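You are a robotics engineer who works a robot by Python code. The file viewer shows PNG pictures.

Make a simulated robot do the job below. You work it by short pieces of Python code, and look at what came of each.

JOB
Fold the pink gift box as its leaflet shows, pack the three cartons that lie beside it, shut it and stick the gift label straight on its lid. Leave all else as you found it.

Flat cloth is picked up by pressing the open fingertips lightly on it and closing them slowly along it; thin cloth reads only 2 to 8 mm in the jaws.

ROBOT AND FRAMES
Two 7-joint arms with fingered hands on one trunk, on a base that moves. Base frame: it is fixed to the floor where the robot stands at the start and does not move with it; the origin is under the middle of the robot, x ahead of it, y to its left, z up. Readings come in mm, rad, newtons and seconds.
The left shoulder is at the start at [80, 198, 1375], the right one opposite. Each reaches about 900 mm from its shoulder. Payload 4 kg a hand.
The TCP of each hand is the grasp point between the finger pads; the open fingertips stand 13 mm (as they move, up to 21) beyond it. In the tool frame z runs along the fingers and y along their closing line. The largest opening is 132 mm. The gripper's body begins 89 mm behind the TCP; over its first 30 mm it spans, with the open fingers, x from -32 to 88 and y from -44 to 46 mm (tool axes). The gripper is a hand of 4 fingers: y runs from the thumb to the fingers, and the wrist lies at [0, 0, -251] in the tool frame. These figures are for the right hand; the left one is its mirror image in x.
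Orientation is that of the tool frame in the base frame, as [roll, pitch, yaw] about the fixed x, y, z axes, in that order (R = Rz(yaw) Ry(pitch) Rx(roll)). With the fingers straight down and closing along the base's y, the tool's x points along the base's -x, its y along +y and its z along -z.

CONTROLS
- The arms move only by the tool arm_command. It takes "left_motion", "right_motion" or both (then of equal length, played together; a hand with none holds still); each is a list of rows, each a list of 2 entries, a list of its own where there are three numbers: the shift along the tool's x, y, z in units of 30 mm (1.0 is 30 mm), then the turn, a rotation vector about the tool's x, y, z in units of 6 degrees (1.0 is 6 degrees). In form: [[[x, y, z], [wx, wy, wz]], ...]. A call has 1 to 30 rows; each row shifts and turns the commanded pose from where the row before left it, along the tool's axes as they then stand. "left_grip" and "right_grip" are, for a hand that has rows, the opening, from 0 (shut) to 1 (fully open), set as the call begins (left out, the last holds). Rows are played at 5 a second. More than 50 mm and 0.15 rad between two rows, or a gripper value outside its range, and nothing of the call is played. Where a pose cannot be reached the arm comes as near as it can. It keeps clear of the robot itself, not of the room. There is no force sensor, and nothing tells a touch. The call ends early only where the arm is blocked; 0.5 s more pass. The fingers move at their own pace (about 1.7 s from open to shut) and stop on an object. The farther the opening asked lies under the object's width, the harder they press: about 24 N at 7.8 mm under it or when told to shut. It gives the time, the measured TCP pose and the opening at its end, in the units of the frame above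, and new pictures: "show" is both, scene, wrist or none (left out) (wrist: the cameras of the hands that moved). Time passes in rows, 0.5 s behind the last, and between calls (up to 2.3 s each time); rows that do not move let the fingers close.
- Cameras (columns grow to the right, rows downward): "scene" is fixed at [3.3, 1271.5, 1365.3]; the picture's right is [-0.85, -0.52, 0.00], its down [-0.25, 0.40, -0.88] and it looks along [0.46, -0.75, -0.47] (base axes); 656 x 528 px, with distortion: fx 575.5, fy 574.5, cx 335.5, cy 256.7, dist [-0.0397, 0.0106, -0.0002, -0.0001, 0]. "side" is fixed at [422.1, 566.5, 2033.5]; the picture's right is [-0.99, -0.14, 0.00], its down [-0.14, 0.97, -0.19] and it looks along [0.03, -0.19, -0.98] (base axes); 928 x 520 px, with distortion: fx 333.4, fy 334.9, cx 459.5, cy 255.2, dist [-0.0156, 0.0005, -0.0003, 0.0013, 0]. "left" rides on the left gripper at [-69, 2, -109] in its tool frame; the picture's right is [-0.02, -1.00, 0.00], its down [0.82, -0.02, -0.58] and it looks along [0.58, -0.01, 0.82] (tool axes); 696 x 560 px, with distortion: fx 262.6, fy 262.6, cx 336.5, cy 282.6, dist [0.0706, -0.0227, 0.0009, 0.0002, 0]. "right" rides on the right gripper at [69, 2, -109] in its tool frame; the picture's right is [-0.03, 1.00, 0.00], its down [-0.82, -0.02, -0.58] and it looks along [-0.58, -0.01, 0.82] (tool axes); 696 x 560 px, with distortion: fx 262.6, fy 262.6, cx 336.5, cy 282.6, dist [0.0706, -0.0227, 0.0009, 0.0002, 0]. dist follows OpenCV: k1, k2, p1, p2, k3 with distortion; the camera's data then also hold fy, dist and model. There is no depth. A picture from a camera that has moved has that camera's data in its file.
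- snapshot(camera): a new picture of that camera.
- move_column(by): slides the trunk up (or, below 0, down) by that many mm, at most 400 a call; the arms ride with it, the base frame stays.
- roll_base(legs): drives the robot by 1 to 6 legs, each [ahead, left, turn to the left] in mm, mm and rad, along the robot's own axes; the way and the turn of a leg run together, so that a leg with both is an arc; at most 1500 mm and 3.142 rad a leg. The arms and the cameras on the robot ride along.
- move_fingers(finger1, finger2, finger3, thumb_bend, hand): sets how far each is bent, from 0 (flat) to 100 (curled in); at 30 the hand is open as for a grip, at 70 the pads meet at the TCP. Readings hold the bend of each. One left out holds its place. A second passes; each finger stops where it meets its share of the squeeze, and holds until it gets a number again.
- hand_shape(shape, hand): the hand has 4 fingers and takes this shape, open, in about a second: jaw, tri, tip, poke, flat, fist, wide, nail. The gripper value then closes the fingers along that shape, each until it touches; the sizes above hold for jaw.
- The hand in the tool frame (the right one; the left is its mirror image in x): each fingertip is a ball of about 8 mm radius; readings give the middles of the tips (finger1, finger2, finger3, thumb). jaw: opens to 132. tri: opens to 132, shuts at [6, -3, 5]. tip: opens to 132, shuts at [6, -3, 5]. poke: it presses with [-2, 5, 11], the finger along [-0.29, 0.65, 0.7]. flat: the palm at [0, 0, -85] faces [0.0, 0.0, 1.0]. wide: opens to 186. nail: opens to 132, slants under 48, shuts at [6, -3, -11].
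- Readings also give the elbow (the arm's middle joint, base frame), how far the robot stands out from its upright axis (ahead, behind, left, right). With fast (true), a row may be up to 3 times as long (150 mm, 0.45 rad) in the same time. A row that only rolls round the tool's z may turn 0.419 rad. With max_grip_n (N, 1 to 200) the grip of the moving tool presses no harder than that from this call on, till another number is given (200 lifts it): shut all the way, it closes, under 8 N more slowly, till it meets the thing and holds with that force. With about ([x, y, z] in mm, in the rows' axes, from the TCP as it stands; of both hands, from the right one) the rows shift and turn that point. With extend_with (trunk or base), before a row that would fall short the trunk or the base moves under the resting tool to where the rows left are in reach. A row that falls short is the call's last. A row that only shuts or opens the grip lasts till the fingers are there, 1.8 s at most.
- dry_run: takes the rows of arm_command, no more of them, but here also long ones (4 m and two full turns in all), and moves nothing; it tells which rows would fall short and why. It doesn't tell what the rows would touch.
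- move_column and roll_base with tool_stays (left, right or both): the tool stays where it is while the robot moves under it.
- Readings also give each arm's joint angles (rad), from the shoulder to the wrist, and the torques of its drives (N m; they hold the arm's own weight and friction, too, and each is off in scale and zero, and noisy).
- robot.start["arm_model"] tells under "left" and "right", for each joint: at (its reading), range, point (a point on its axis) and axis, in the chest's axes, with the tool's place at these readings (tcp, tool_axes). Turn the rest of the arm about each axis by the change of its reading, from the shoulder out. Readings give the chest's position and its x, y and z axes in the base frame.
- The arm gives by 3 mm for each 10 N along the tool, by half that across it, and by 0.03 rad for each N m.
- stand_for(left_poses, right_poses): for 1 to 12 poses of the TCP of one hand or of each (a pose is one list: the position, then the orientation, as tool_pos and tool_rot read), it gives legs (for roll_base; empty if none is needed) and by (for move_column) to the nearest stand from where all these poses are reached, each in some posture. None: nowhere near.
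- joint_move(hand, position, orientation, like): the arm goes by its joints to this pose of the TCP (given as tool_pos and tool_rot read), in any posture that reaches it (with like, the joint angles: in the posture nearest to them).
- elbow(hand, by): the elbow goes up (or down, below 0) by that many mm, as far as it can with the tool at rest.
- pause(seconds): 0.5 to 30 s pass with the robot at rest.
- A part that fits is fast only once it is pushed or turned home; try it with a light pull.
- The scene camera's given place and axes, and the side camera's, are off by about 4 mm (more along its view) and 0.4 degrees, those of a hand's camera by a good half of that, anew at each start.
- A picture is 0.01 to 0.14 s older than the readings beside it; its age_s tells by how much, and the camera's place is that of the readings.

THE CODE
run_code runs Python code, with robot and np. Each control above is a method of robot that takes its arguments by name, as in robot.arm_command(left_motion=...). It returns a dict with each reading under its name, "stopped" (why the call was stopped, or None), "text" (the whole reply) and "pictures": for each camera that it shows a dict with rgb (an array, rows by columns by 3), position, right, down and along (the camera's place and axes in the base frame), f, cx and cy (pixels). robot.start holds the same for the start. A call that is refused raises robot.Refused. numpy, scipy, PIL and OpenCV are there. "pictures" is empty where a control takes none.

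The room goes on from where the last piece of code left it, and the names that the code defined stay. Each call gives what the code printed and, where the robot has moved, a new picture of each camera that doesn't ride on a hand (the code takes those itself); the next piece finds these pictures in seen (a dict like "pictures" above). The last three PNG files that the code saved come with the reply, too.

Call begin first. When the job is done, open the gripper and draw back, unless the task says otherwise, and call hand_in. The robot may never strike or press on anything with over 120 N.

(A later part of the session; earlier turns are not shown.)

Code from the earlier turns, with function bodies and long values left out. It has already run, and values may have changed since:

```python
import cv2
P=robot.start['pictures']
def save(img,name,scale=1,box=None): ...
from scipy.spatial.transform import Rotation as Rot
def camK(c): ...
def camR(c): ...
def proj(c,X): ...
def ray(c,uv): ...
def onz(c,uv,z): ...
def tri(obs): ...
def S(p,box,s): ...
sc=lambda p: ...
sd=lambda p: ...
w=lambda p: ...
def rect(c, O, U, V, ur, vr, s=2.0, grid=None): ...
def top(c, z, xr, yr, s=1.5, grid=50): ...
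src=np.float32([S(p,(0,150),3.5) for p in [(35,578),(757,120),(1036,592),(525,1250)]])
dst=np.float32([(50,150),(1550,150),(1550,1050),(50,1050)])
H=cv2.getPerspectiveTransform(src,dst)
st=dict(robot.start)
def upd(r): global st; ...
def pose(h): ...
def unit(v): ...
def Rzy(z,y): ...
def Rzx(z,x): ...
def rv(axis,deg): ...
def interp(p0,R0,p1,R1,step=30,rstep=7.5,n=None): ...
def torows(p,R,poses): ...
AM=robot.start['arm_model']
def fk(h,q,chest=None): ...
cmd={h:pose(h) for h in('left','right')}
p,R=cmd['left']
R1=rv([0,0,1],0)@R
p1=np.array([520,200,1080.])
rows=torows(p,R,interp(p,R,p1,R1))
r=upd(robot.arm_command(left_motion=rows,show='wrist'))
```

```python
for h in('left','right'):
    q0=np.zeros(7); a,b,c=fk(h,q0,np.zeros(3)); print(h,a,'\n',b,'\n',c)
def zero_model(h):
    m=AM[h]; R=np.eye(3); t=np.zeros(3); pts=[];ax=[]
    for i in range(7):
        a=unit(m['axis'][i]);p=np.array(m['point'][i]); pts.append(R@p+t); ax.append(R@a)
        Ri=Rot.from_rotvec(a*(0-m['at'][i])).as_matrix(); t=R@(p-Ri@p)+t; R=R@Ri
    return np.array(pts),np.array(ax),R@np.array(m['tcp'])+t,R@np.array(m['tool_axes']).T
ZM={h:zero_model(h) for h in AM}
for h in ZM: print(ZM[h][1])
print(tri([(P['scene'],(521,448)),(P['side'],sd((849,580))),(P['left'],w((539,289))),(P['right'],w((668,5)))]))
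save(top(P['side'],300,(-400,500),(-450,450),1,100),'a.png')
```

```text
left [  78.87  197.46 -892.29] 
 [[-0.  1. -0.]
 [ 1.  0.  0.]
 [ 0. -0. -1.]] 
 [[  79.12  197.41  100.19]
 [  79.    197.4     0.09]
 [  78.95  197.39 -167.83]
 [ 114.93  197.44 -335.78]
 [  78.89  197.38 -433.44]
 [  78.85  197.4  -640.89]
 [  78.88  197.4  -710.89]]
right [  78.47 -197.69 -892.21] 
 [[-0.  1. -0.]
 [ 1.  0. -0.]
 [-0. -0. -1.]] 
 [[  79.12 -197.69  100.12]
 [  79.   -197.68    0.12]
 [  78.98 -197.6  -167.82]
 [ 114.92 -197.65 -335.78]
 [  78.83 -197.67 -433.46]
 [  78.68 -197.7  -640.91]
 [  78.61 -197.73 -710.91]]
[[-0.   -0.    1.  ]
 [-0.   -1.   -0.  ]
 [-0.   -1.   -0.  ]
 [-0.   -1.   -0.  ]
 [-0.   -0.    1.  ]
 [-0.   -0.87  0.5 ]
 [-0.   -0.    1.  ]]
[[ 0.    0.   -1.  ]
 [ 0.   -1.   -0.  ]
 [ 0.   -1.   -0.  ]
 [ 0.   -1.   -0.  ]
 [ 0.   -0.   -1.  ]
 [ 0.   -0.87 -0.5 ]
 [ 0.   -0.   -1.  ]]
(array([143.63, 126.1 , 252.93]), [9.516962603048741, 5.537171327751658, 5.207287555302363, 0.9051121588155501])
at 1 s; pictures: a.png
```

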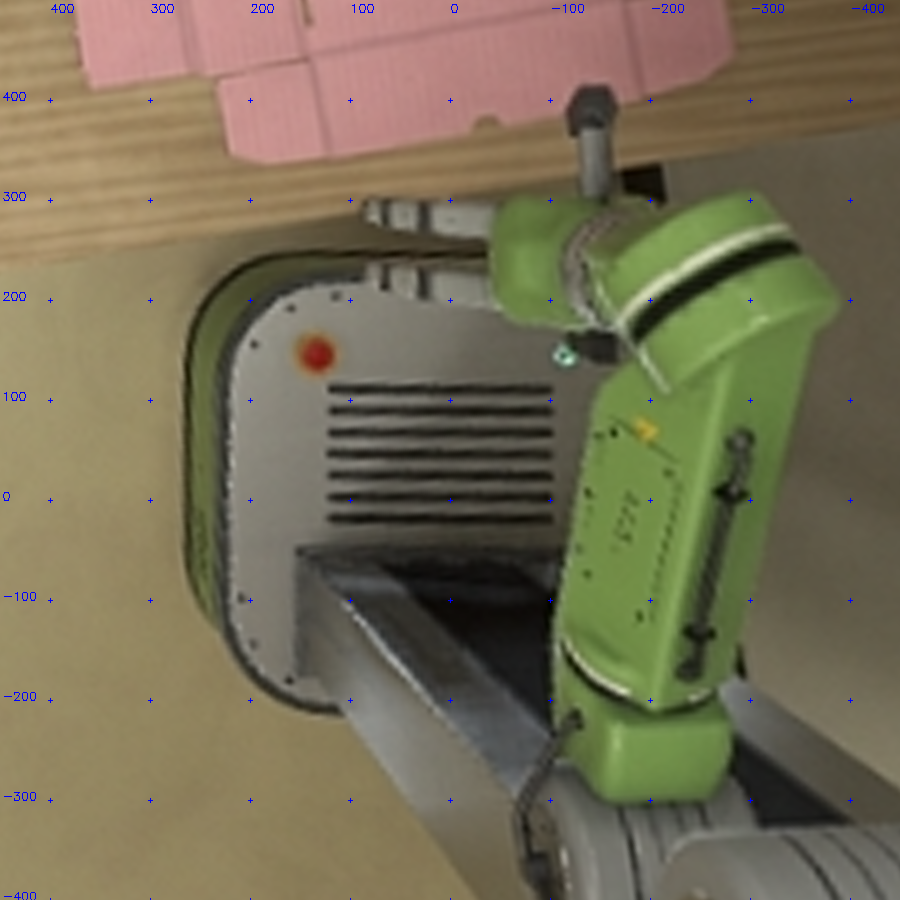

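```python
LIM=np.array(AM['left']['range'])
l1=-168j;l2=36-168j;l3=-36-305.1j
def Rz(a): c,s=np.cos(a),np.sin(a); return np.array([[c,-s,0],[s,c,0],[0,0,1.]])
def Rmy(a): c,s=np.cos(a),np.sin(a); return np.array([[c,0,-s],[0,1,0],[s,0,c]])
RT0=np.array([[0,1,0],[1,0,0],[0,0,-1.]])
wrap=lambda a:(a+np.pi)%(2*np.pi)-np.pi
def chestT(): return np.array(st['chest position'],float),np.array(st['chest axes']).T
def ik_all(h,p,R,chest=None,nphi=60,margin=0.0):
    c,C=chestT() if chest is None else chest
    s=1 if h=='left' else -1
    W=C.T@(p-251.3*R[:,2]-c)-np.array([79,197.5*s,0]); Rc=C.T@R
    az=np.arctan2(W[1],W[0]); q1=s*az; w_=np.hypot(W[0],W[1])+1j*W[2]
    a6=np.array([0,-np.sqrt(3)/2,0.5*s]); out=[]
    for phi in np.linspace(0,3.0,nphi):
        e=w_-l3*np.exp(1j*phi); d=abs(e); cs=(d*d-abs(l1)**2-abs(l2)**2)/(2*abs(l1)*abs(l2))
        if abs(cs)>1: continue
        for sg in(1,-1):
            q3=sg*np.arccos(cs)-np.angle(l2/l1); q2=wrap(np.angle(e)-np.angle(l1+l2*np.exp(1j*q3))); q4=phi-q2-q3
            q=np.array([q1,q2,q3,q4])
            if np.any(q<LIM[:4,0]+margin) or np.any(q>LIM[:4,1]-margin): continue
            Rr=(Rz(az)@Rmy(phi)).T@Rc@RT0.T
            c6=(Rr[2,2]-.25)/.75
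            if abs(c6)>1: continue
            for s6 in(1,-1):
                q6=s6*np.arccos(c6); R6=Rot.from_rotvec(a6*q6).as_matrix()
                a5=np.arctan2(Rr[1,2],Rr[0,2])-np.arctan2(R6[1,2],R6[0,2]); M=(Rz(a5)@R6).T@Rr; a7=np.arctan2(M[1,0],M[0,0])
                qq=np.r_[q,wrap(s*a5),q6,wrap(s*a7)]
                if np.all(qq>=LIM[:,0]+margin) and np.all(qq<=LIM[:,1]-margin): out.append(qq)
    return np.array(out)
def marg(q): return np.min(np.minimum(q-LIM[:,0],LIM[:,1]-q),axis=-1)
for h in('left','right'):
    Q=ik_all(h,*pose(h),margin=-0.03,nphi=200); q=np.array(st[h+'_joint angles']); print(q,Q[np.argmin(np.linalg.norm(Q-q,axis=1))])
r=upd(robot.roll_base(legs=[[0,70,0],[0,0,0.185]])); print(r['text'])
```

```text
[ 0.02 -0.96  1.68  1.34  1.28 -2.85  2.83] [ 0.03 -0.95  1.66  1.35  1.32 -2.88  2.86]
[-0.23 -0.92  1.66  1.32  1.85  2.86  0.51] [-0.23 -0.9   1.64  1.33  1.83  2.87  0.5 ]
time_s: 3.8
left_tool_pos: [323.2, 337.8, 1034.3]
left_tool_rot: [-3.14, 0.004, -2.963]
left_width: 131.9
left_shape: jaw
left_bend: [30.0, 30.0, 30.0, 30.0]
left_fingertips: [[-18.6, 73.9, 4.7], [18.1, 74.2, 5.0], [18.6, -74.1, 5.2], [-17.9, -73.8, 5.3]]
left_joint angles: [0.024, -0.965, 1.674, 1.351, 1.278, -2.841, 2.824]
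left_joint torques: [0.22, 3.64, 10.61, 5.38, 0.05, 0.12, 0.04]
left_elbow: [45.1, 280.3, 1176.7]
right_tool_pos: [383.2, 8.9, 1031.6]
right_tool_rot: [-3.14, -0.002, -2.961]
right_width: 131.9
right_shape: jaw
right_bend: [30.0, 30.0, 30.0, 30.0]
right_fingertips: [[17.8, 74.3, 5.0], [-18.7, 74.7, 5.4], [-18.1, -74.3, 5.0], [18.1, -74.0, 5.3]]
right_joint angles: [-0.232, -0.916, 1.658, 1.319, 1.847, 2.861, 0.508]
right_joint torques: [-0.73, 2.75, 12.52, 4.92, 0.06, 0.0, 0.06]
right_elbow: [121.6, -105.8, 1173.3]
trunk travel left (down, up): [-784.0, 56.0]
robot x, y, heading: [2.2, 69.6, 0.181]
stands out: [461.0, 275.0, 289.0, 292.0]
chest position: [0.1, 71.8, 1374.4]
chest axes: [[0.9836, 0.1802, -0.001], [-0.1802, 0.9836, -0.0011], [0.0008, 0.0013, 1.0]]
at 4 s; pictures: scene, side
```

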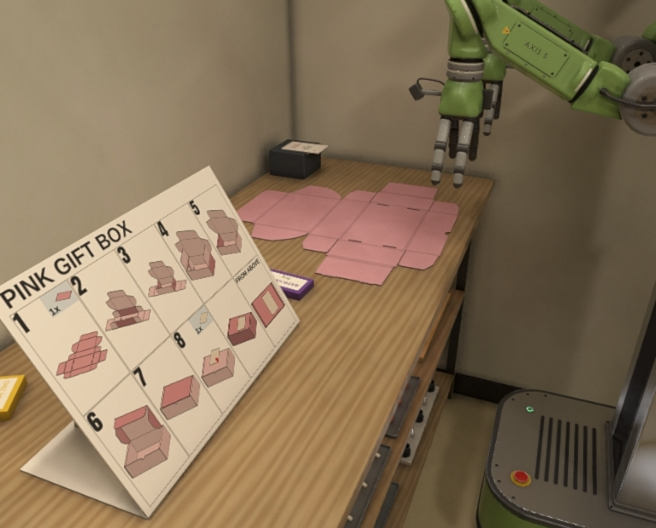

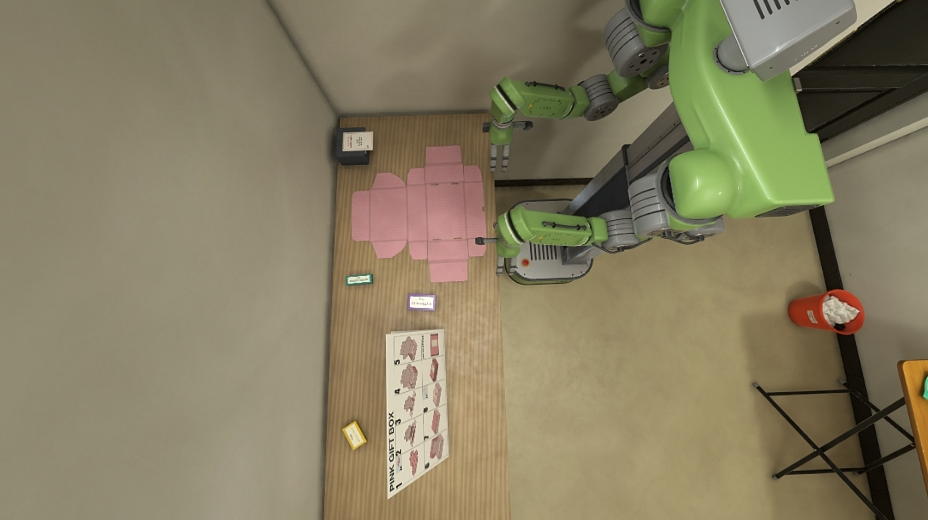

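```python
YAW=np.radians(10.6); TR=Rz(YAW); TO=np.array([533,166,800.])
def T2B(p): return TO+TR@np.asarray(p,float)
def B2T(p): return TR.T@(np.asarray(p,float)-TO)
def poseT(h): p,R=pose(h); return B2T(p),TR.T@R
cmd={h:poseT(h) for h in('left','right')}
def sync(*hs):
    for h in (hs or ('left','right')): cmd[h]=poseT(h)
def rep(*hs):
    for h in (hs or ('left','right')):
        p,R=poseT(h); e=np.degrees(Rot.from_matrix(R@cmd[h][1].T).as_rotvec())
        print(h,'p',p.round(1),'err',(p-cmd[h][0]).round(1),e.round(1),'q',np.array(st[h+'_joint angles']),'w',st.get(h+'_width'),st.get(h+'_bend'))
def path(h,wps,step=30,rstep=7.5):
    p,R=cmd[h]; out=[]
    for wp in wps:
        p1=np.asarray(wp[0],float) if wp[0] is not None else p; R1=wp[1] if len(wp)>1 and wp[1] is not None else R
        out+=interp(p,R,p1,R1,step,rstep,wp[2] if len(wp)>2 else None); p,R=p1,R1
    return out
def resample(ps,n):
    return ps+[ps[-1]]*(n-len(ps))
pics={}
def play(L=None,R=None,lg=None,rg=None,show=None,check=True,**kw):
    seq={h:s for h,s in(('left',L),('right',R)) if s}
    n=max(len(s) for s in seq.values()); seq={h:resample(list(s),n) for h,s in seq.items()}
    r=None
    for i in range(0,n,30):
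        a={h+'_motion':torows(*cmd[h],s[i:i+30]) for h,s in seq.items()}
        if check:
            d=robot.dry_run(**a)['text']
            if 'fall short' in d and 'no row' not in d.lower():
                print('DRY:',d); raise RuntimeError('would fall short')
        if i==0:
            if lg is not None: a['left_grip']=lg
            if rg is not None: a['right_grip']=rg
        if show and i+30>=n: a['show']=show
        r=upd(robot.arm_command(**a,**kw))
        for h,s in seq.items(): cmd[h]=s[i:i+30][-1]
        odd=[l for l in r['text'].split('\n') if any(k in l for k in('reach','block','short','stopp','touch','slip'))]
        if odd or r.get('stopped'):
            print(odd); rep(*seq); sync(*seq); raise RuntimeError('stopped')
    pics.update(r.get('pictures',{}))
    return r
def go(h,*wps,step=30,rstep=7.5,g=None,**kw):
    ps=path(h,wps,step,rstep)
    return play(L=ps,lg=g,**kw) if h=='left' else play(R=ps,rg=g,**kw)
def jm(h,p,R,like=None):
    a=dict(hand=h,position=list(map(float,T2B(p))),orientation=list(map(float,Rot.from_matrix(TR@R).as_euler('xyz'))))
    if like is not None: a['like']=list(map(float,like))
    r=upd(robot.joint_move(**a)); cmd[h]=(np.asarray(p,float),R); return r
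def ikT(h,p,R,**k): return ik_all(h,T2B(p),TR@R,**k)
def best(h,p,R,**k):
    Q=ikT(h,p,R,**k)
    if not len(Q): return None
    return Q[np.argmax(marg(Q))]
def snap(c):
    r=robot.snapshot(camera=c); pics[c]=r['pictures'][c]; return pics[c]
def projT(c,X): return proj(c,np.atleast_2d(X)@TR.T+TO)
def onzT(c,uv,z=0): return B2T(onz(c,uv,z+TO[2]))
def triT(obs): X,e=tri(obs); return B2T(X),np.round(e,1)
def topT(c,z,xr,yr,s=1.5,grid=50):
    im=rect(c,T2B([0,0,z]),-TR[:,1],-TR[:,0],(-yr[1],-yr[0]),(-xr[1],-xr[0]),s).copy()
    if grid:
        for x in np.arange(np.ceil(xr[0]/grid)*grid,xr[1],grid):
            r=int(round((xr[1]-x)*s)); cv2.putText(im,str(int(x)),(2,r),0,0.4,(0,0,255),1)
            for y in np.arange(np.ceil(yr[0]/grid)*grid,yr[1],grid):
                cv2.drawMarker(im,(int(round((yr[1]-y)*s)),r),(0,0,255),cv2.MARKER_CROSS,5,1)
        for y in np.arange(np.ceil(yr[0]/grid)*grid,yr[1],grid):
            cv2.putText(im,str(int(y)),(int((yr[1]-y)*s),12),0,0.4,(0,0,255),1)
    return im
rep()
print(robot.dry_run(left_motion=[[[0,0,0.3],[0,0,0]]])['text'])
# left: camera (tool -x) to the back => tool x forward
RLd=Rzx([0,0,-1],[1,0,0]); RRd=Rzx([0,0,-1],[-1,0,0])
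for p in ([0,30,200],[-100,150,200],[50,100,150]):
    print(best('left',p,RLd))
```

```text
left p [-174.6  207.5  234.3] err [0. 0. 0.] [0. 0. 0.] q [ 0.02 -0.96  1.67  1.35  1.28 -2.84  2.82] w 131.9 [30.0, 30.0, 30.0, 30.0]
right p [-176.1 -126.9  231.6] err [0. 0. 0.] [0. 0. 0.] q [-0.23 -0.92  1.66  1.32  1.85  2.86  0.51] w 131.9 [30.0, 30.0, 30.0, 30.0]
every row is in reach
left fingertips at the last pose, as now bent (base frame): [[328.0, 413.0, 1021.0], [293.0, 407.0, 1020.0], [319.0, 261.0, 1021.0], [355.0, 268.0, 1021.0]]
[-0.35  0.12  1.16  0.61  2.23  2.4   1.02]
[-0.14 -0.54  1.5   1.03  2.06  2.62  0.63]
[-0.19  0.29  0.83  0.65  0.79 -2.23 -0.58]
at 4 s; pictures: scene, side
```

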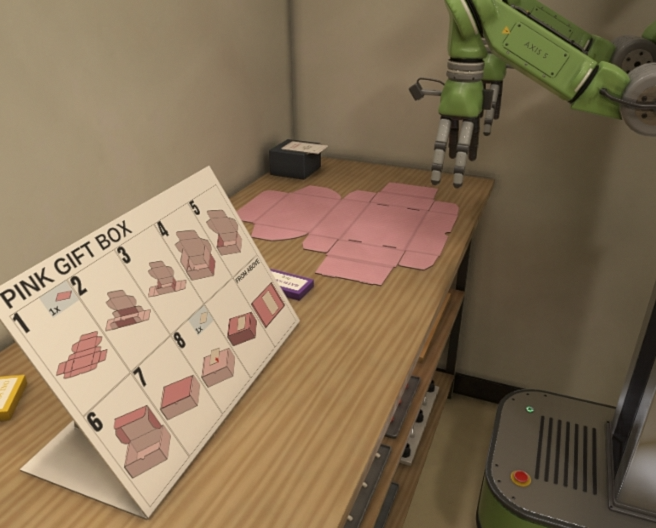

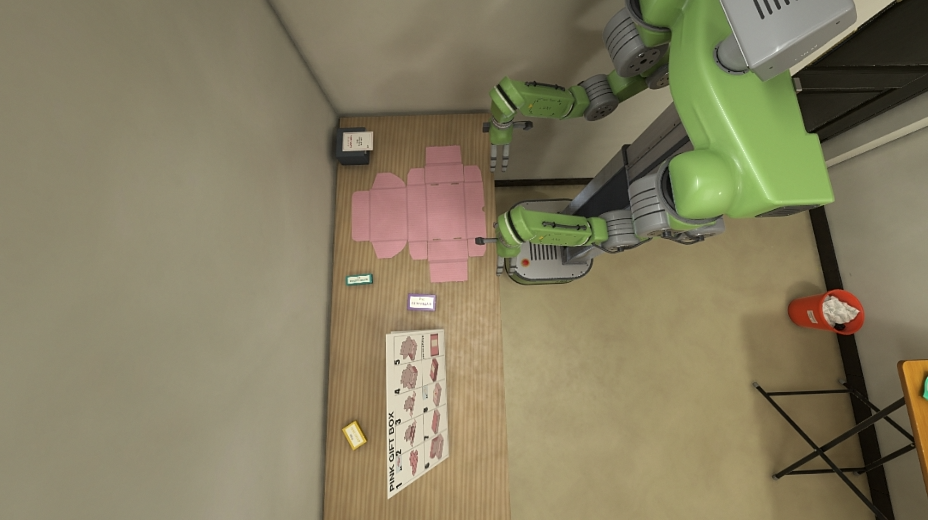

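```python
r=jm('left',[-60,130,170],RLd,like=[-0.19,-0.3,1.3,0.9,1.0,-2.5,-0.5]); rep('left')
go('left',([30,40,170],RLd),show='wrist'); rep('left')
cL1=pics['left']
save(cL1['rgb'],'a.png',2)
save(topT(cL1,2,(-200,400),(-330,330),2),'b.png')
```

```text
left p [-59.6 130.4 168. ] err [ 0.4  0.4 -2. ] [ 0.2  0.2 -0.2] q [-0.17 -0.3   1.22  0.99  0.95 -2.46 -0.45] w 131.9 [30.0, 30.0, 30.0, 30.0]
left p [ 30.5  38.7 169.1] err [ 0.5 -1.3 -0.9] [ 0.3  0.2 -0.1] q [-0.32  0.26  0.88  0.67  0.82 -2.28 -0.43] w 131.9 [30.0, 30.0, 30.0, 30.0]
at 10 s; pictures: scene, side, a.png, b.png
```

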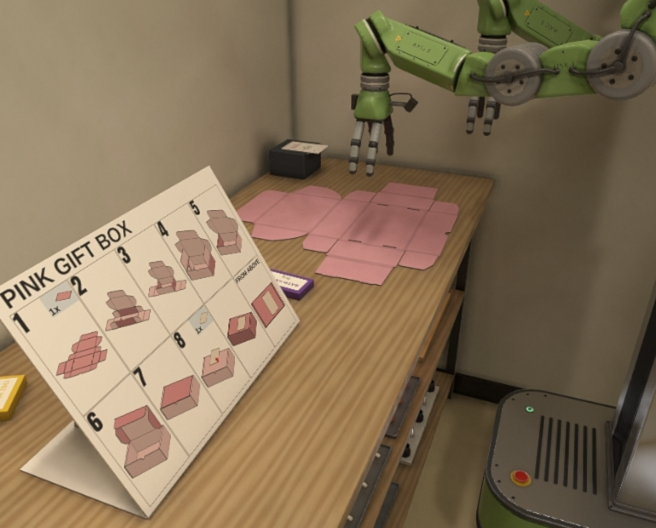

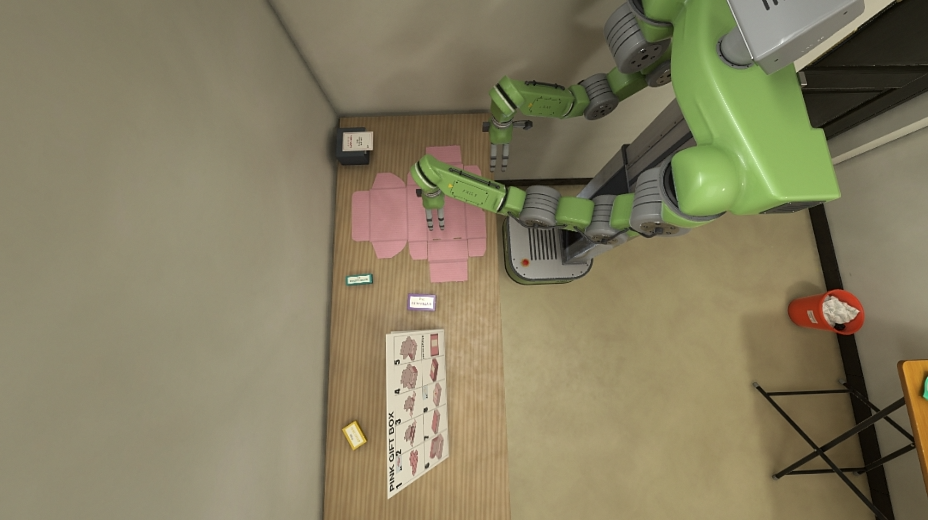

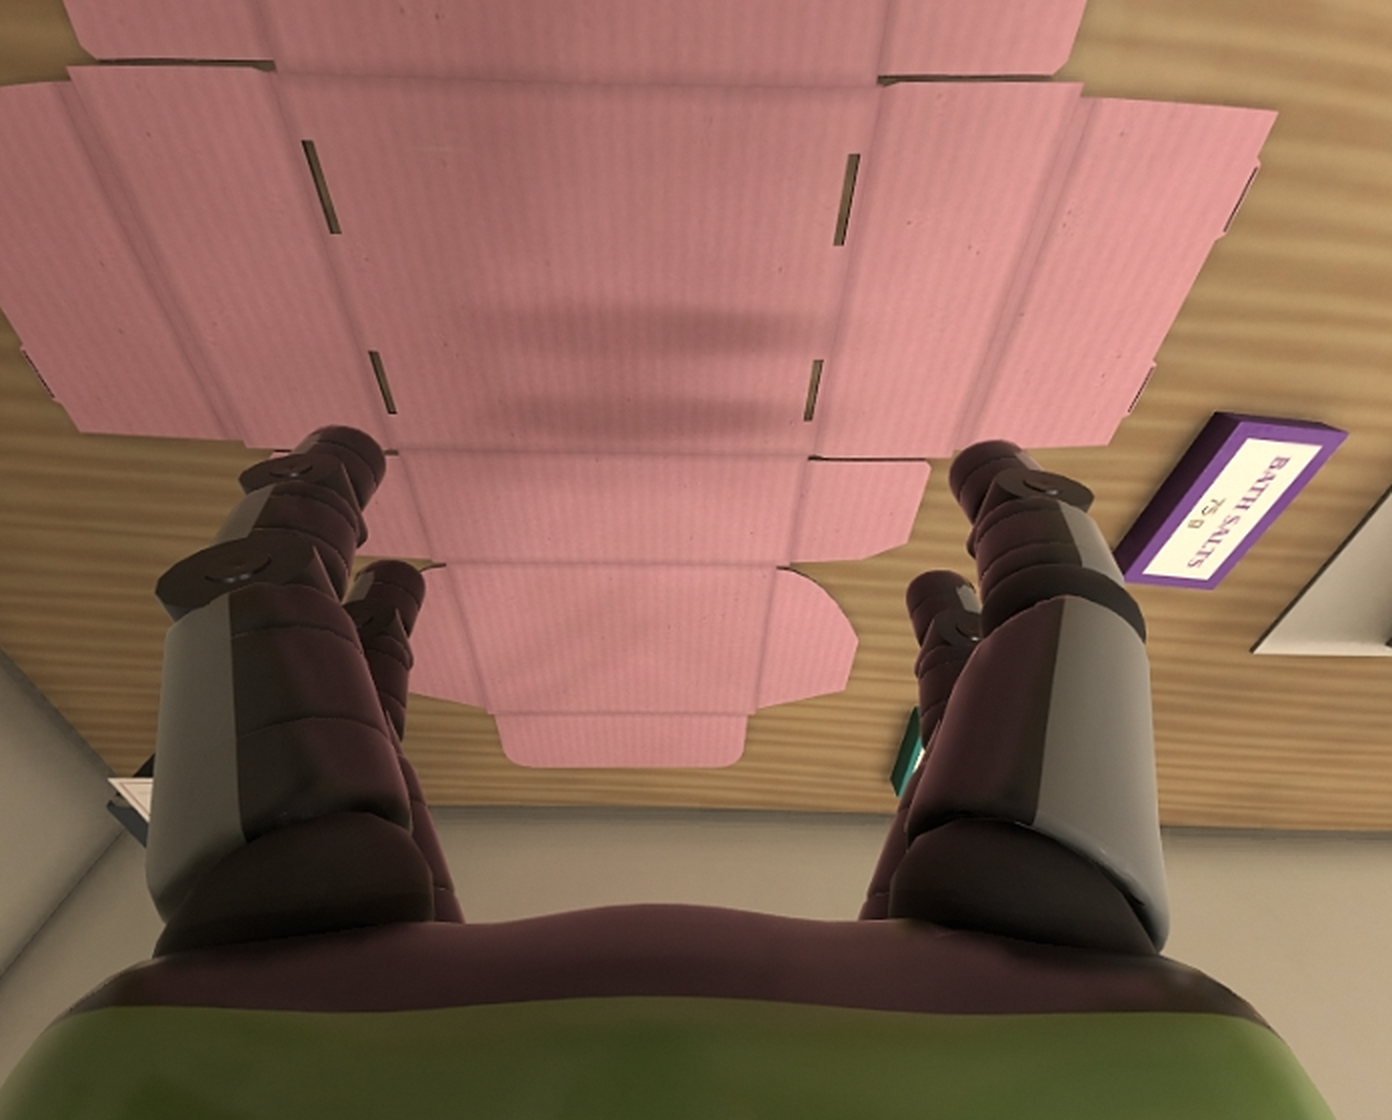

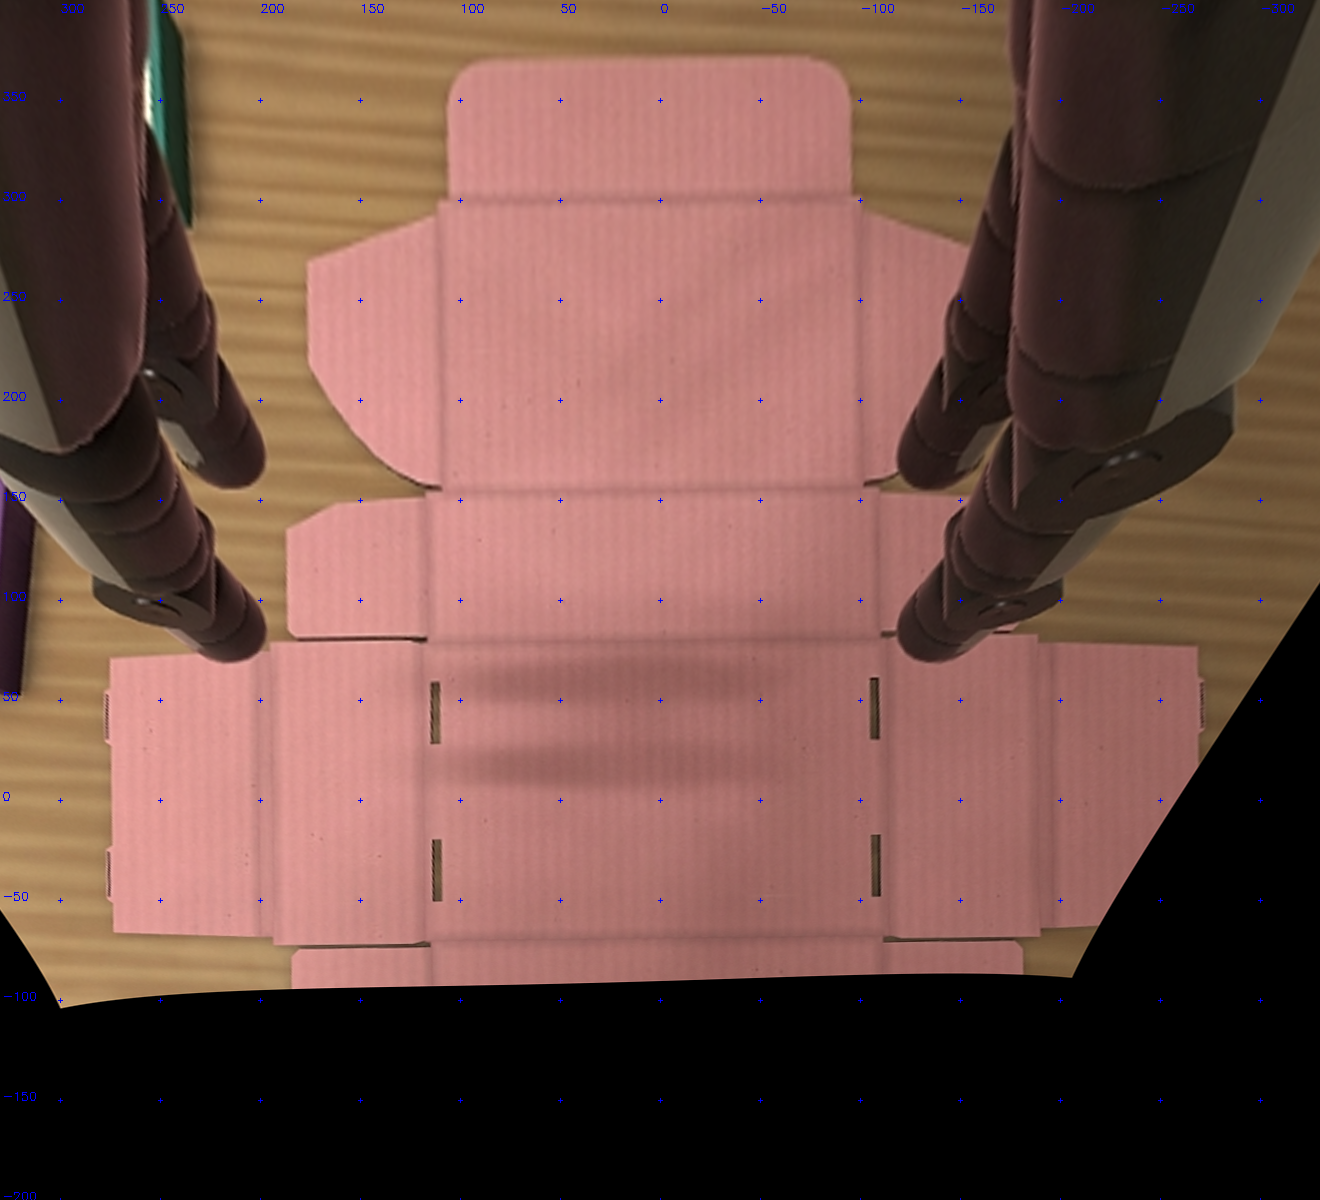

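```python
views=[]
def addview(c):
    v=dict(pics[c]); v['name']=c
    if c in('left','right'): v['tool']=pose(c)
    views.append(v); return v
addview('left')
for p,R in [([20,60,150],rv([0,0,1],-70)@RLd),([20,100,150],rv([0,0,1],60)@RLd),([60,120,160],rv([0,0,1],-130)@RLd),([-60,120,130],rv([0,1,0],-10)@rv([0,0,1],-30)@RLd)]:
    go('left',(p,R),step=30,rstep=8); upd(robot.pause(seconds=0.5)); snap('left'); rep('left'); addview('left')
ims=[topT(v,2,(-200,400),(-330,330),1.1) for v in views[1:]]
save(np.vstack([np.hstack(ims[:2]),np.hstack(ims[2:])]),'a.png')
```

```text
left p [ 20.2  60.8 150.4] err [0.2 0.8 0.4] [ 0.1 -0.1 -0.1] q [-0.28  0.22  0.74  0.88  0.86 -2.33 -1.64] w 131.9 [30.0, 30.0, 30.0, 30.0]
left p [ 19.8 101.2 150.7] err [-0.2  1.2  0.7] [ 0.1  0.1 -0.1] q [-0.2   0.09  1.09  0.56  0.76 -2.18  0.44] w 131.9 [30.0, 30.0, 30.0, 30.0]
DRY: left hand would fall short: row 21, 22 (row 21: joint 4, 7 at its end (1 is at the shoulder); short by 1.0 mm and 0.052 rad; another posture of the arm reaches the last pose; with extend_with the robot looks for a place from which the rows are in reach)
left fingertips at the last pose, as now bent (base frame): [[514.0, 347.0, 956.0], [496.0, 316.0, 956.0], [626.0, 243.0, 956.0], [643.0, 275.0, 956.0]]
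Traceback (most recent call last):
  File "code10", line 9, in <module>
    go('left',(p,R),step=30,rstep=8); upd(robot.pause(seconds=0.5)); snap('left'); rep('left'); addview('left')
    ~~^^^^^^^^^^^^^^^^^^^^^^^^^^^^^^
  File "code8", line 45, in go
    return play(L=ps,lg=g,**kw) if h=='left' else play(R=ps,rg=g,**kw)
           ~~~~^^^^^^^^^^^^^^^^
  File "code8", line 31, in play
    print('DRY:',d); raise RuntimeError('would fall short')
                     ^^^^^^^^^^^^^^^^^^^^^^^^^^^^^^^^^^^^^^
RuntimeError: would fall short
at 17 s; pictures: scene, side
```

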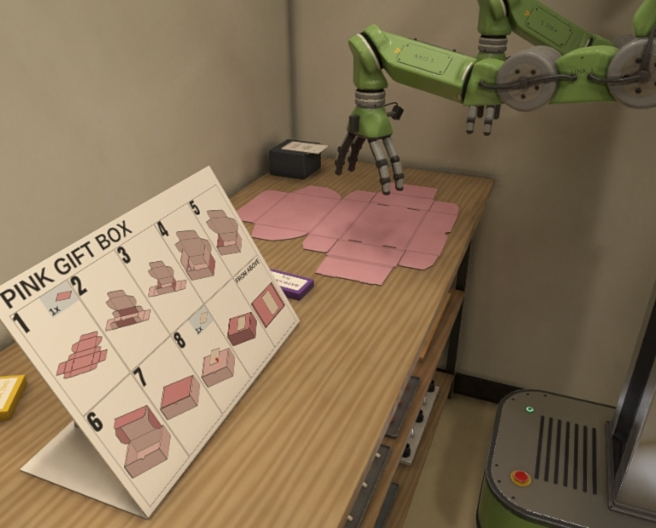

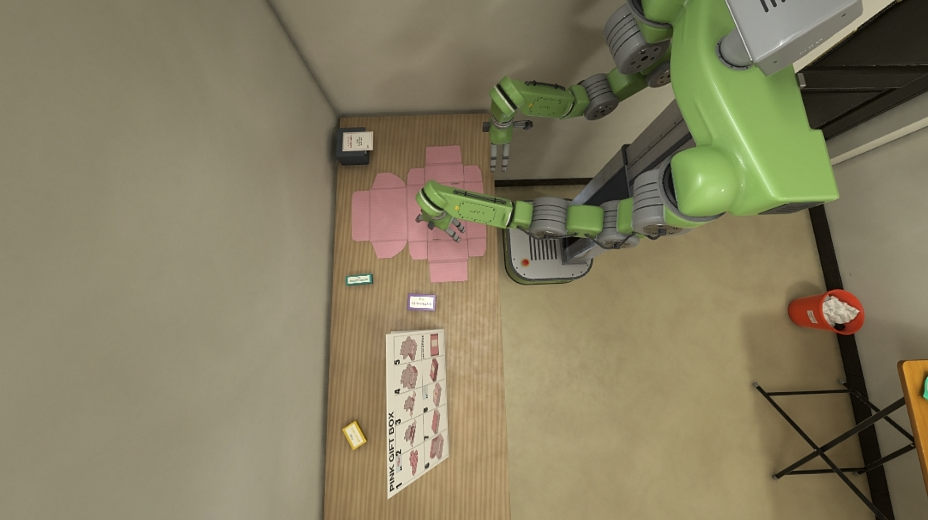

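```python
Z=[0,0,1];Y=[0,1,0];X=[1,0,0]
for p,R in [([50,80,150],rv(Z,140)@RLd),([-60,120,130],rv(Y,-10)@rv(Z,20)@RLd),([-60,170,130],rv(X,-15)@rv(Z,-80)@RLd)]:
    go('left',(p,R),step=30,rstep=8); upd(robot.pause(seconds=0.5)); snap('left'); rep('left'); addview('left')
go('left',([-100,260,160],rv(Z,-40)@RLd))
jm('right',[-80,-100,160],RRd,like=[-0.2,-0.3,1.2,1.0,2.0,2.5,0.7]); rep('right')
for p,R in [([-20,-30,130],RRd),([0,-60,130],rv(Z,70)@RRd),([20,-40,130],rv(Z,-70)@RRd),([50,-40,140],rv(Z,-125)@RRd)]:
    go('right',(p,R),step=30,rstep=8); upd(robot.pause(seconds=0.5)); snap('right'); rep('right'); addview('right')
ims=[topT(v,2,(-200,400),(-330,330),0.8) for v in views[1:]]
save(np.vstack([np.hstack(ims[:3]),np.hstack(ims[3:6]),np.hstack(ims[6:9])]),'a.png')
```

```text
left p [ 50.1  82.3 150.1] err [0.1 2.3 0.1] [ 0.4  0.  -0.1] q [-0.23  0.27  1.09  0.29  0.67 -2.02  1.77] w 131.9 [30.0, 30.0, 30.0, 30.0]
left p [-60.2 120.5 129.5] err [-0.2  0.5 -0.5] [ 0.1  0.2 -0.1] q [-0.22 -0.49  1.25  1.09  0.66 -2.07 -0.3 ] w 131.9 [30.0, 30.0, 30.0, 30.0]
left p [-59.7 171.7 130.9] err [0.3 1.7 0.9] [-0.1  0.2 -0.2] q [ 0.09 -0.28  1.08  1.06  1.18 -2.39 -2.07] w 131.9 [30.0, 30.0, 30.0, 30.0]
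right p [ -78.9 -100.   159.4] err [ 1.1  0.  -0.6] [0.1 0.2 0.1] q [-0.25 -0.34  1.21  1.07  2.12  2.54  0.79] w 131.9 [30.0, 30.0, 30.0, 30.0]
right p [-20.1 -29.1 129.9] err [-0.1  0.9 -0.1] [0.  0.1 0.1] q [-0.36  0.07  0.86  0.93  2.27  2.35  1.05] w 131.9 [30.0, 30.0, 30.0, 30.0]
right p [ -1.  -58.7 130. ] err [-1.   1.3  0. ] [ 0.1  0.  -0.1] q [-0.29  0.06  0.99  0.74  2.35  2.23 -0.16] w 131.9 [30.0, 30.0, 30.0, 30.0]
right p [ 19.9 -38.4 129.8] err [-0.1  1.6 -0.2] [-0.1  0.1  0.1] q [-0.32  0.31  0.55  0.99  2.27  2.35  2.23] w 131.9 [30.0, 30.0, 30.0, 30.0]
DRY: right hand would fall short: row 7 (row 7: joint 7 at its end (1 is at the shoulder); short by 3.0 mm and 0.087 rad; another posture of the arm reaches the last pose; with extend_with the robot looks for a place from which the rows are in reach)
right fingertips at the last pose, as now bent (base frame): [[665.0, 122.0, 935.0], [650.0, 89.0, 935.0], [515.0, 151.0, 935.0], [530.0, 183.0, 935.0]]
Traceback (most recent call last):
  File "code11", line 8, in <module>
    go('right',(p,R),step=30,rstep=8); upd(robot.pause(seconds=0.5)); snap('right'); rep('right'); addview('right')
    ~~^^^^^^^^^^^^^^^^^^^^^^^^^^^^^^^
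  File "code8", line 45, in go
    return play(L=ps,lg=g,**kw) if h=='left' else play(R=ps,rg=g,**kw)
                                                  ~~~~^^^^^^^^^^^^^^^^
  File "code8", line 31, in play
    print('DRY:',d); raise RuntimeError('would fall short')
                     ^^^^^^^^^^^^^^^^^^^^^^^^^^^^^^^^^^^^^^
RuntimeError: would fall short
at 41 s; pictures: scene, side
```

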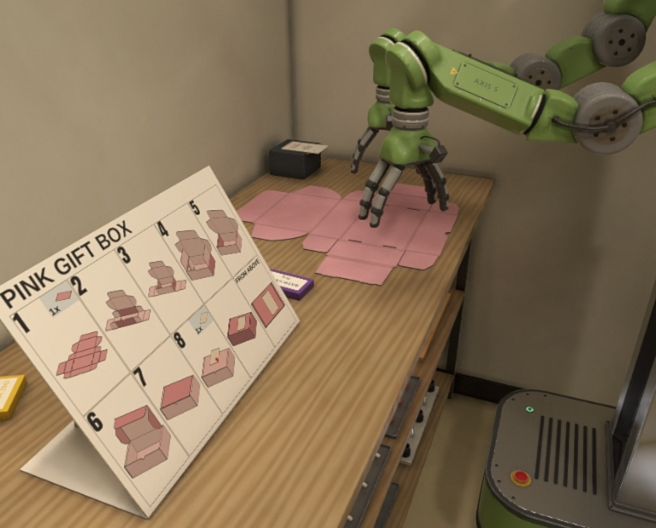

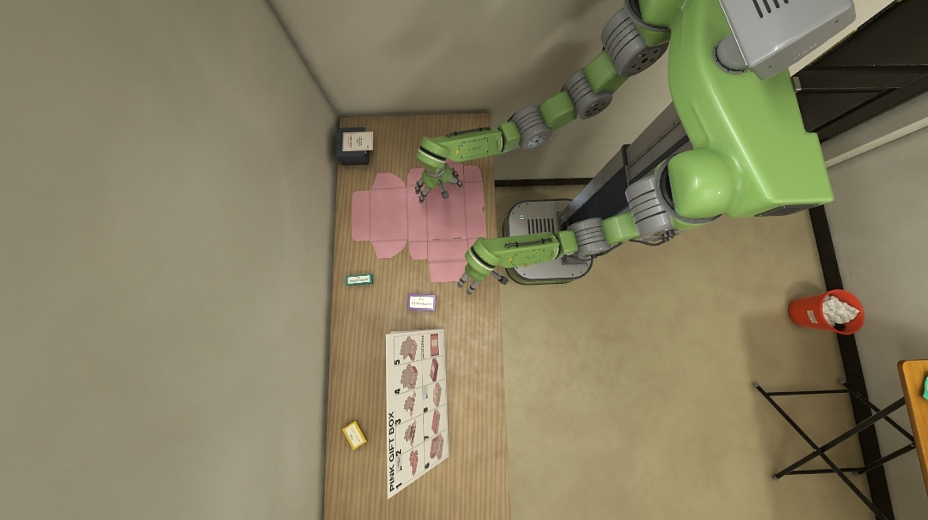

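```python
go('right',([30,-30,130],rv(Z,20)@RRd),([50,-40,140],rv(Z,150)@RRd)); upd(robot.pause(seconds=0.5)); snap('right'); addview('right')
for c in('side','scene'):
    v=dict(P[c]); v['name']=c; views.append(v)
def pinkness(im):
    f=im.astype(np.float32)+5; return np.clip((f[...,2]/f[...,1]-0.65)/0.3,0,1.2)*np.clip(f[...,0]/120,0,1)
ims=[topT(v,2,(-200,400),(-330,330),0.7) for v in views]
save(np.vstack([np.hstack(ims[i:i+4]) for i in(0,4,8)]),'a.png'); print(len(views))
save(topT(views[3],2,(-200,200),(-330,330),2.2),'b.png')
```

```text
12
at 48 s; pictures: scene, side, a.png, b.png
```

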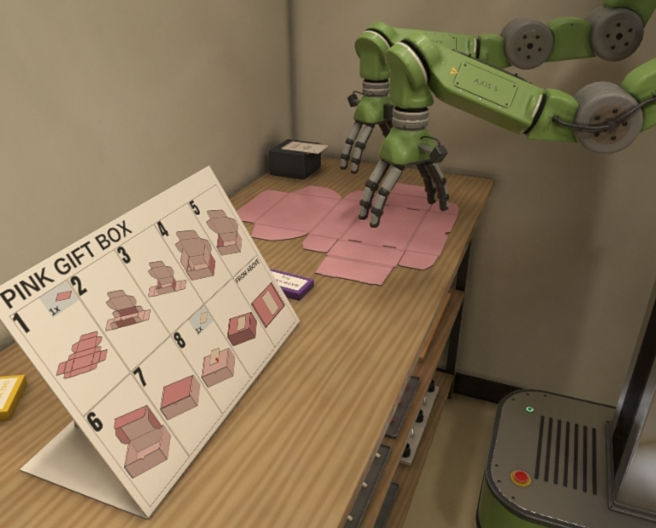

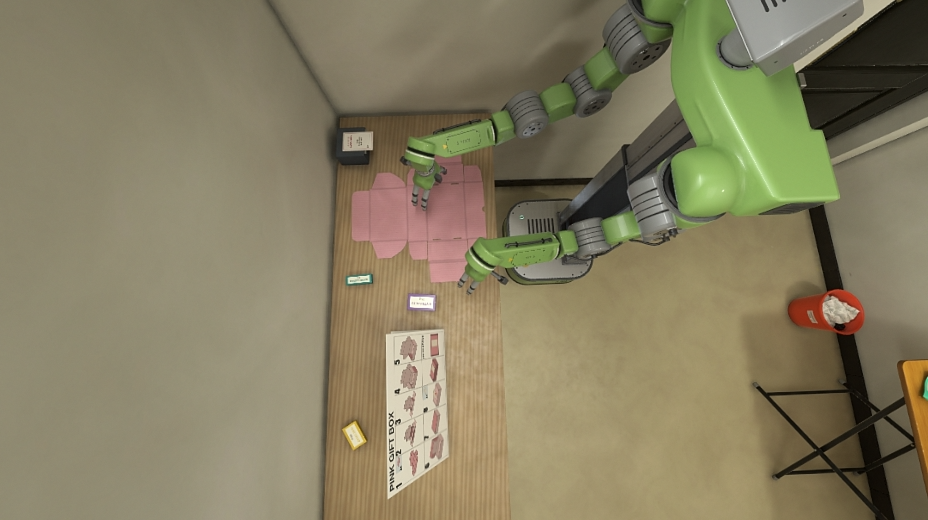

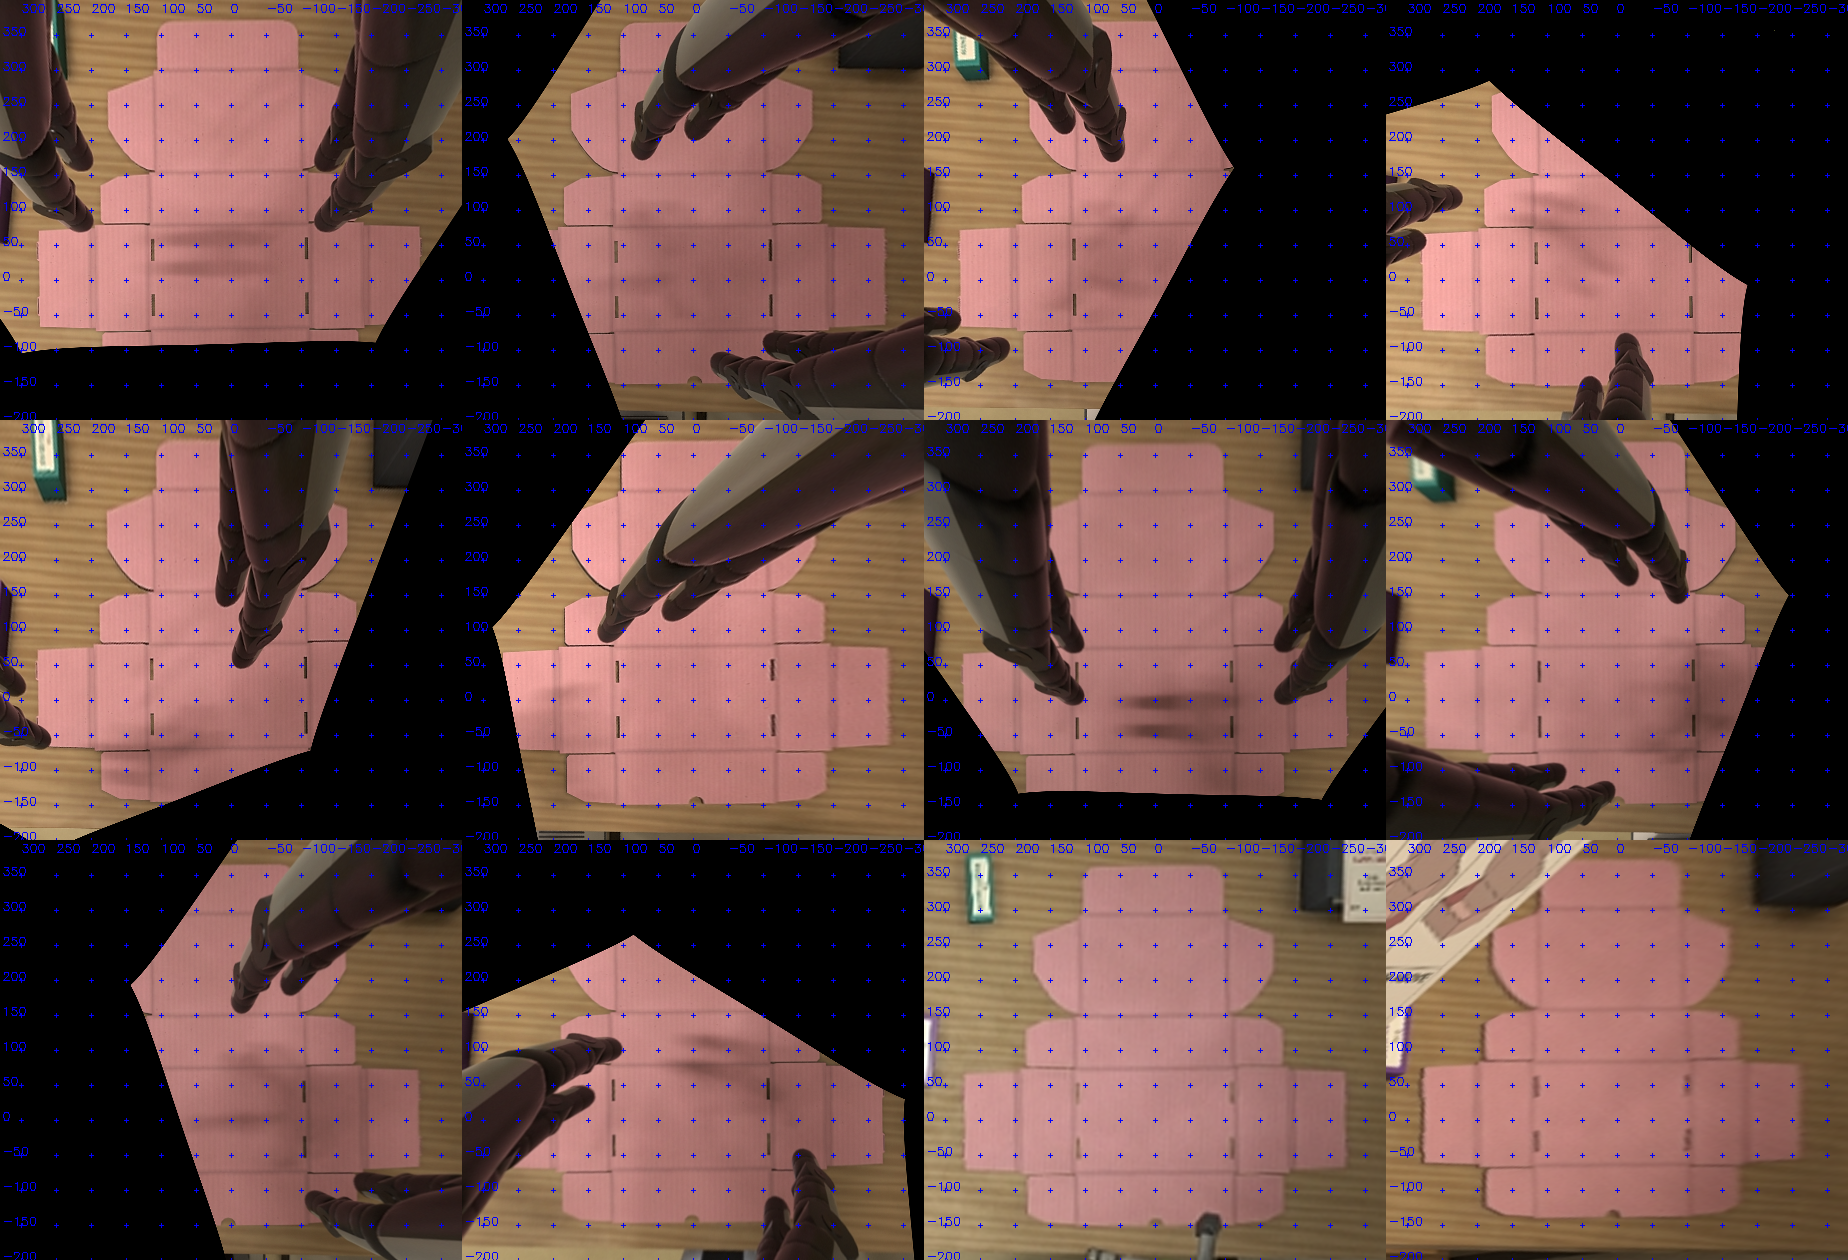

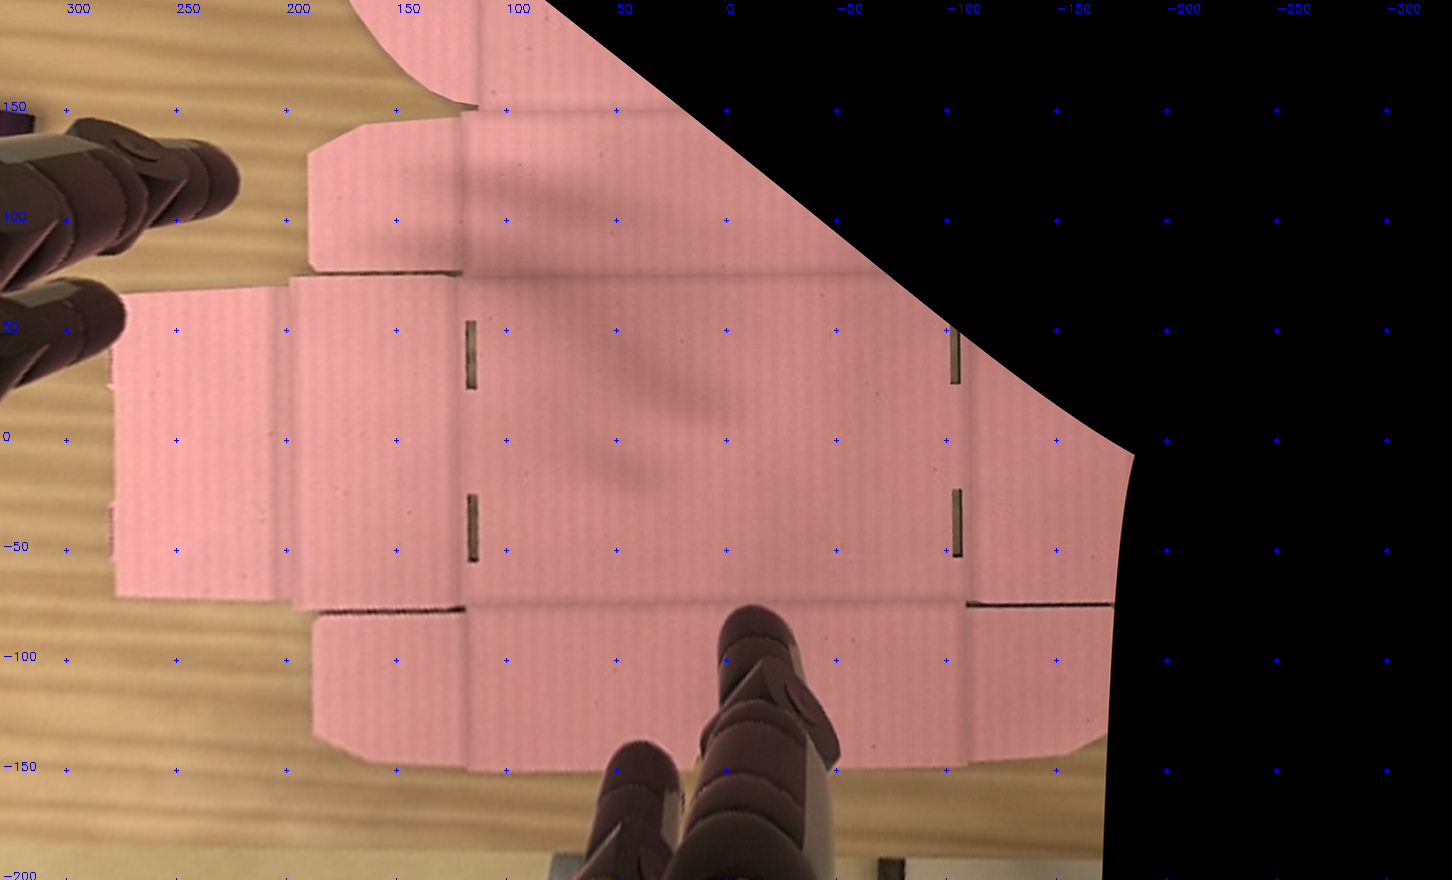

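```python
from scipy.optimize import least_squares
half=[(38,112),(-38,112),(76,185),(-76,185),(70,272),(-70,272),(-76,193),(76,193),(-140,176),(138,183),(154,112),(265,174),(296,108),(362,100),(-76,118),(76,118)]
feats=[(u,v*s+3) for u,v in half for s in(1,-1)]+[(-146,0)]
feats=[f for f in feats if abs(abs(f[1]-3)-193)>1]
def patch(v,f,hw,s=2):
    im=topT(v,2,(f[0]-hw,f[0]+hw),(f[1]-hw,f[1]+hw),s,0)
    g=cv2.GaussianBlur(im,(0,0),1.0).astype(np.float32)
    dark=(cv2.erode((g.max(2)<105).astype(np.uint8),np.ones((11,11),np.uint8))>0).mean()
    blk=(im.max(2)==0).mean()
    return g[...,2]/np.percentile(g[...,2],90), (dark<0.002 and blk==0)
obs=[]
for j,f in enumerate(feats):
    cand=[]
    for i,v in enumerate(views):
        g,ok=patch(v,f,26)
        if ok: 
            d=np.linalg.norm(T2B([*f,0])-v['position']); el=(v['position'][2]-800)/d
            cand.append((d/el**.5*(1.5 if v['name']=='right' else 1),i,g))
    if len(cand)<3: continue
    cand.sort(key=lambda t:t[0]); tp=cand[0][2][18:-18,18:-18]
    for _,i,g in cand:
        m=cv2.matchTemplate(g,tp,cv2.TM_CCOEFF_NORMED); _,mx,_,(x,y)=cv2.minMaxLoc(m)
        if mx<0.7 or not(0<x<m.shape[1]-1 and 0<y<m.shape[0]-1): continue
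        dx=(m[y,x-1]-m[y,x+1])/(2*(m[y,x-1]-2*m[y,x]+m[y,x+1])); dy=(m[y-1,x]-m[y+1,x])/(2*(m[y-1,x]-2*m[y,x]+m[y+1,x]))
        obs.append((i,j,projT(views[i],[f[0]-(y+dy-18)/2,f[1]-(x+dx-18)/2,2])[0]))
print(len(obs),np.bincount([o[0] for o in obs]))
names=['left','right','side','scene']
def corr(v,x):
    c=dict(v); Rc=camR(v).T; Rn=Rc@Rot.from_rotvec(x[3:6]).as_matrix()
    c['position']=v['position']+Rc@x[:3]; c['right'],c['down'],c['along']=Rn.T; return c
def res(x):
    cs=[]
    for i,v in enumerate(views):
        k=names.index(v['name']); e=x[25+2*len(feats)+6*i:][:6]
        cs.append(corr(v,x[6*k:6*k+6]+e))
    F=x[25:25+2*len(feats)].reshape(-1,2); o=[]
    for i,j,uv in obs: o.append((projT(cs[i],[*F[j],x[24]])[0]-uv)/0.4)
    pr=np.r_[[2.5]*3,[.004]*3,[2.5]*3,[.004]*3,4,4,7,[.007]*3,4,4,7,[.007]*3]
    return np.r_[np.ravel(o),x[:24]/pr,(F-np.array(feats)).ravel()/20,x[25+2*len(feats):]/np.tile([.4]*3+[.0012]*3,len(views))]
x0=np.r_[np.zeros(24),2,np.ravel(feats),np.zeros(6*len(views))]
sol=least_squares(res,x0,loss='soft_l1',x_scale='jac',max_nfev=30)
print(np.sqrt(np.mean(res(x0)[:2*len(obs)]**2))*.4,np.sqrt(np.mean(sol.fun[:2*len(obs)]**2))*.4)
CAL={n:sol.x[6*k:6*k+6] for k,n in enumerate(names)}
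for n in names: print(n,CAL[n][:3],np.degrees(CAL[n][3:]))
print('z',sol.x[24])
```

```text
code13:11: RuntimeWarning: divide by zero encountered in divide
  return g[...,2]/np.percentile(g[...,2],90), (dark<0.002 and blk==0)
code13:11: RuntimeWarning: invalid value encountered in divide
  return g[...,2]/np.percentile(g[...,2],90), (dark<0.002 and blk==0)
151 [12 12  9 12 15 14 11 11  6 10 22 17]
2.4564132698692607 0.15574477795959876
left [ 1.72 -1.04 -2.62] [ 0.1  -0.14  0.03]
right [0.78 2.48 1.07] [-0.05  0.07  0.02]
side [-0.42  0.72  1.32] [-0.05 -0.09 -0.07]
scene [ 3.3   1.01 -7.78] [ 0.12  0.2  -0.11]
z 4.403789075643522
at 48 s; pictures: none, as the robot has not moved
```

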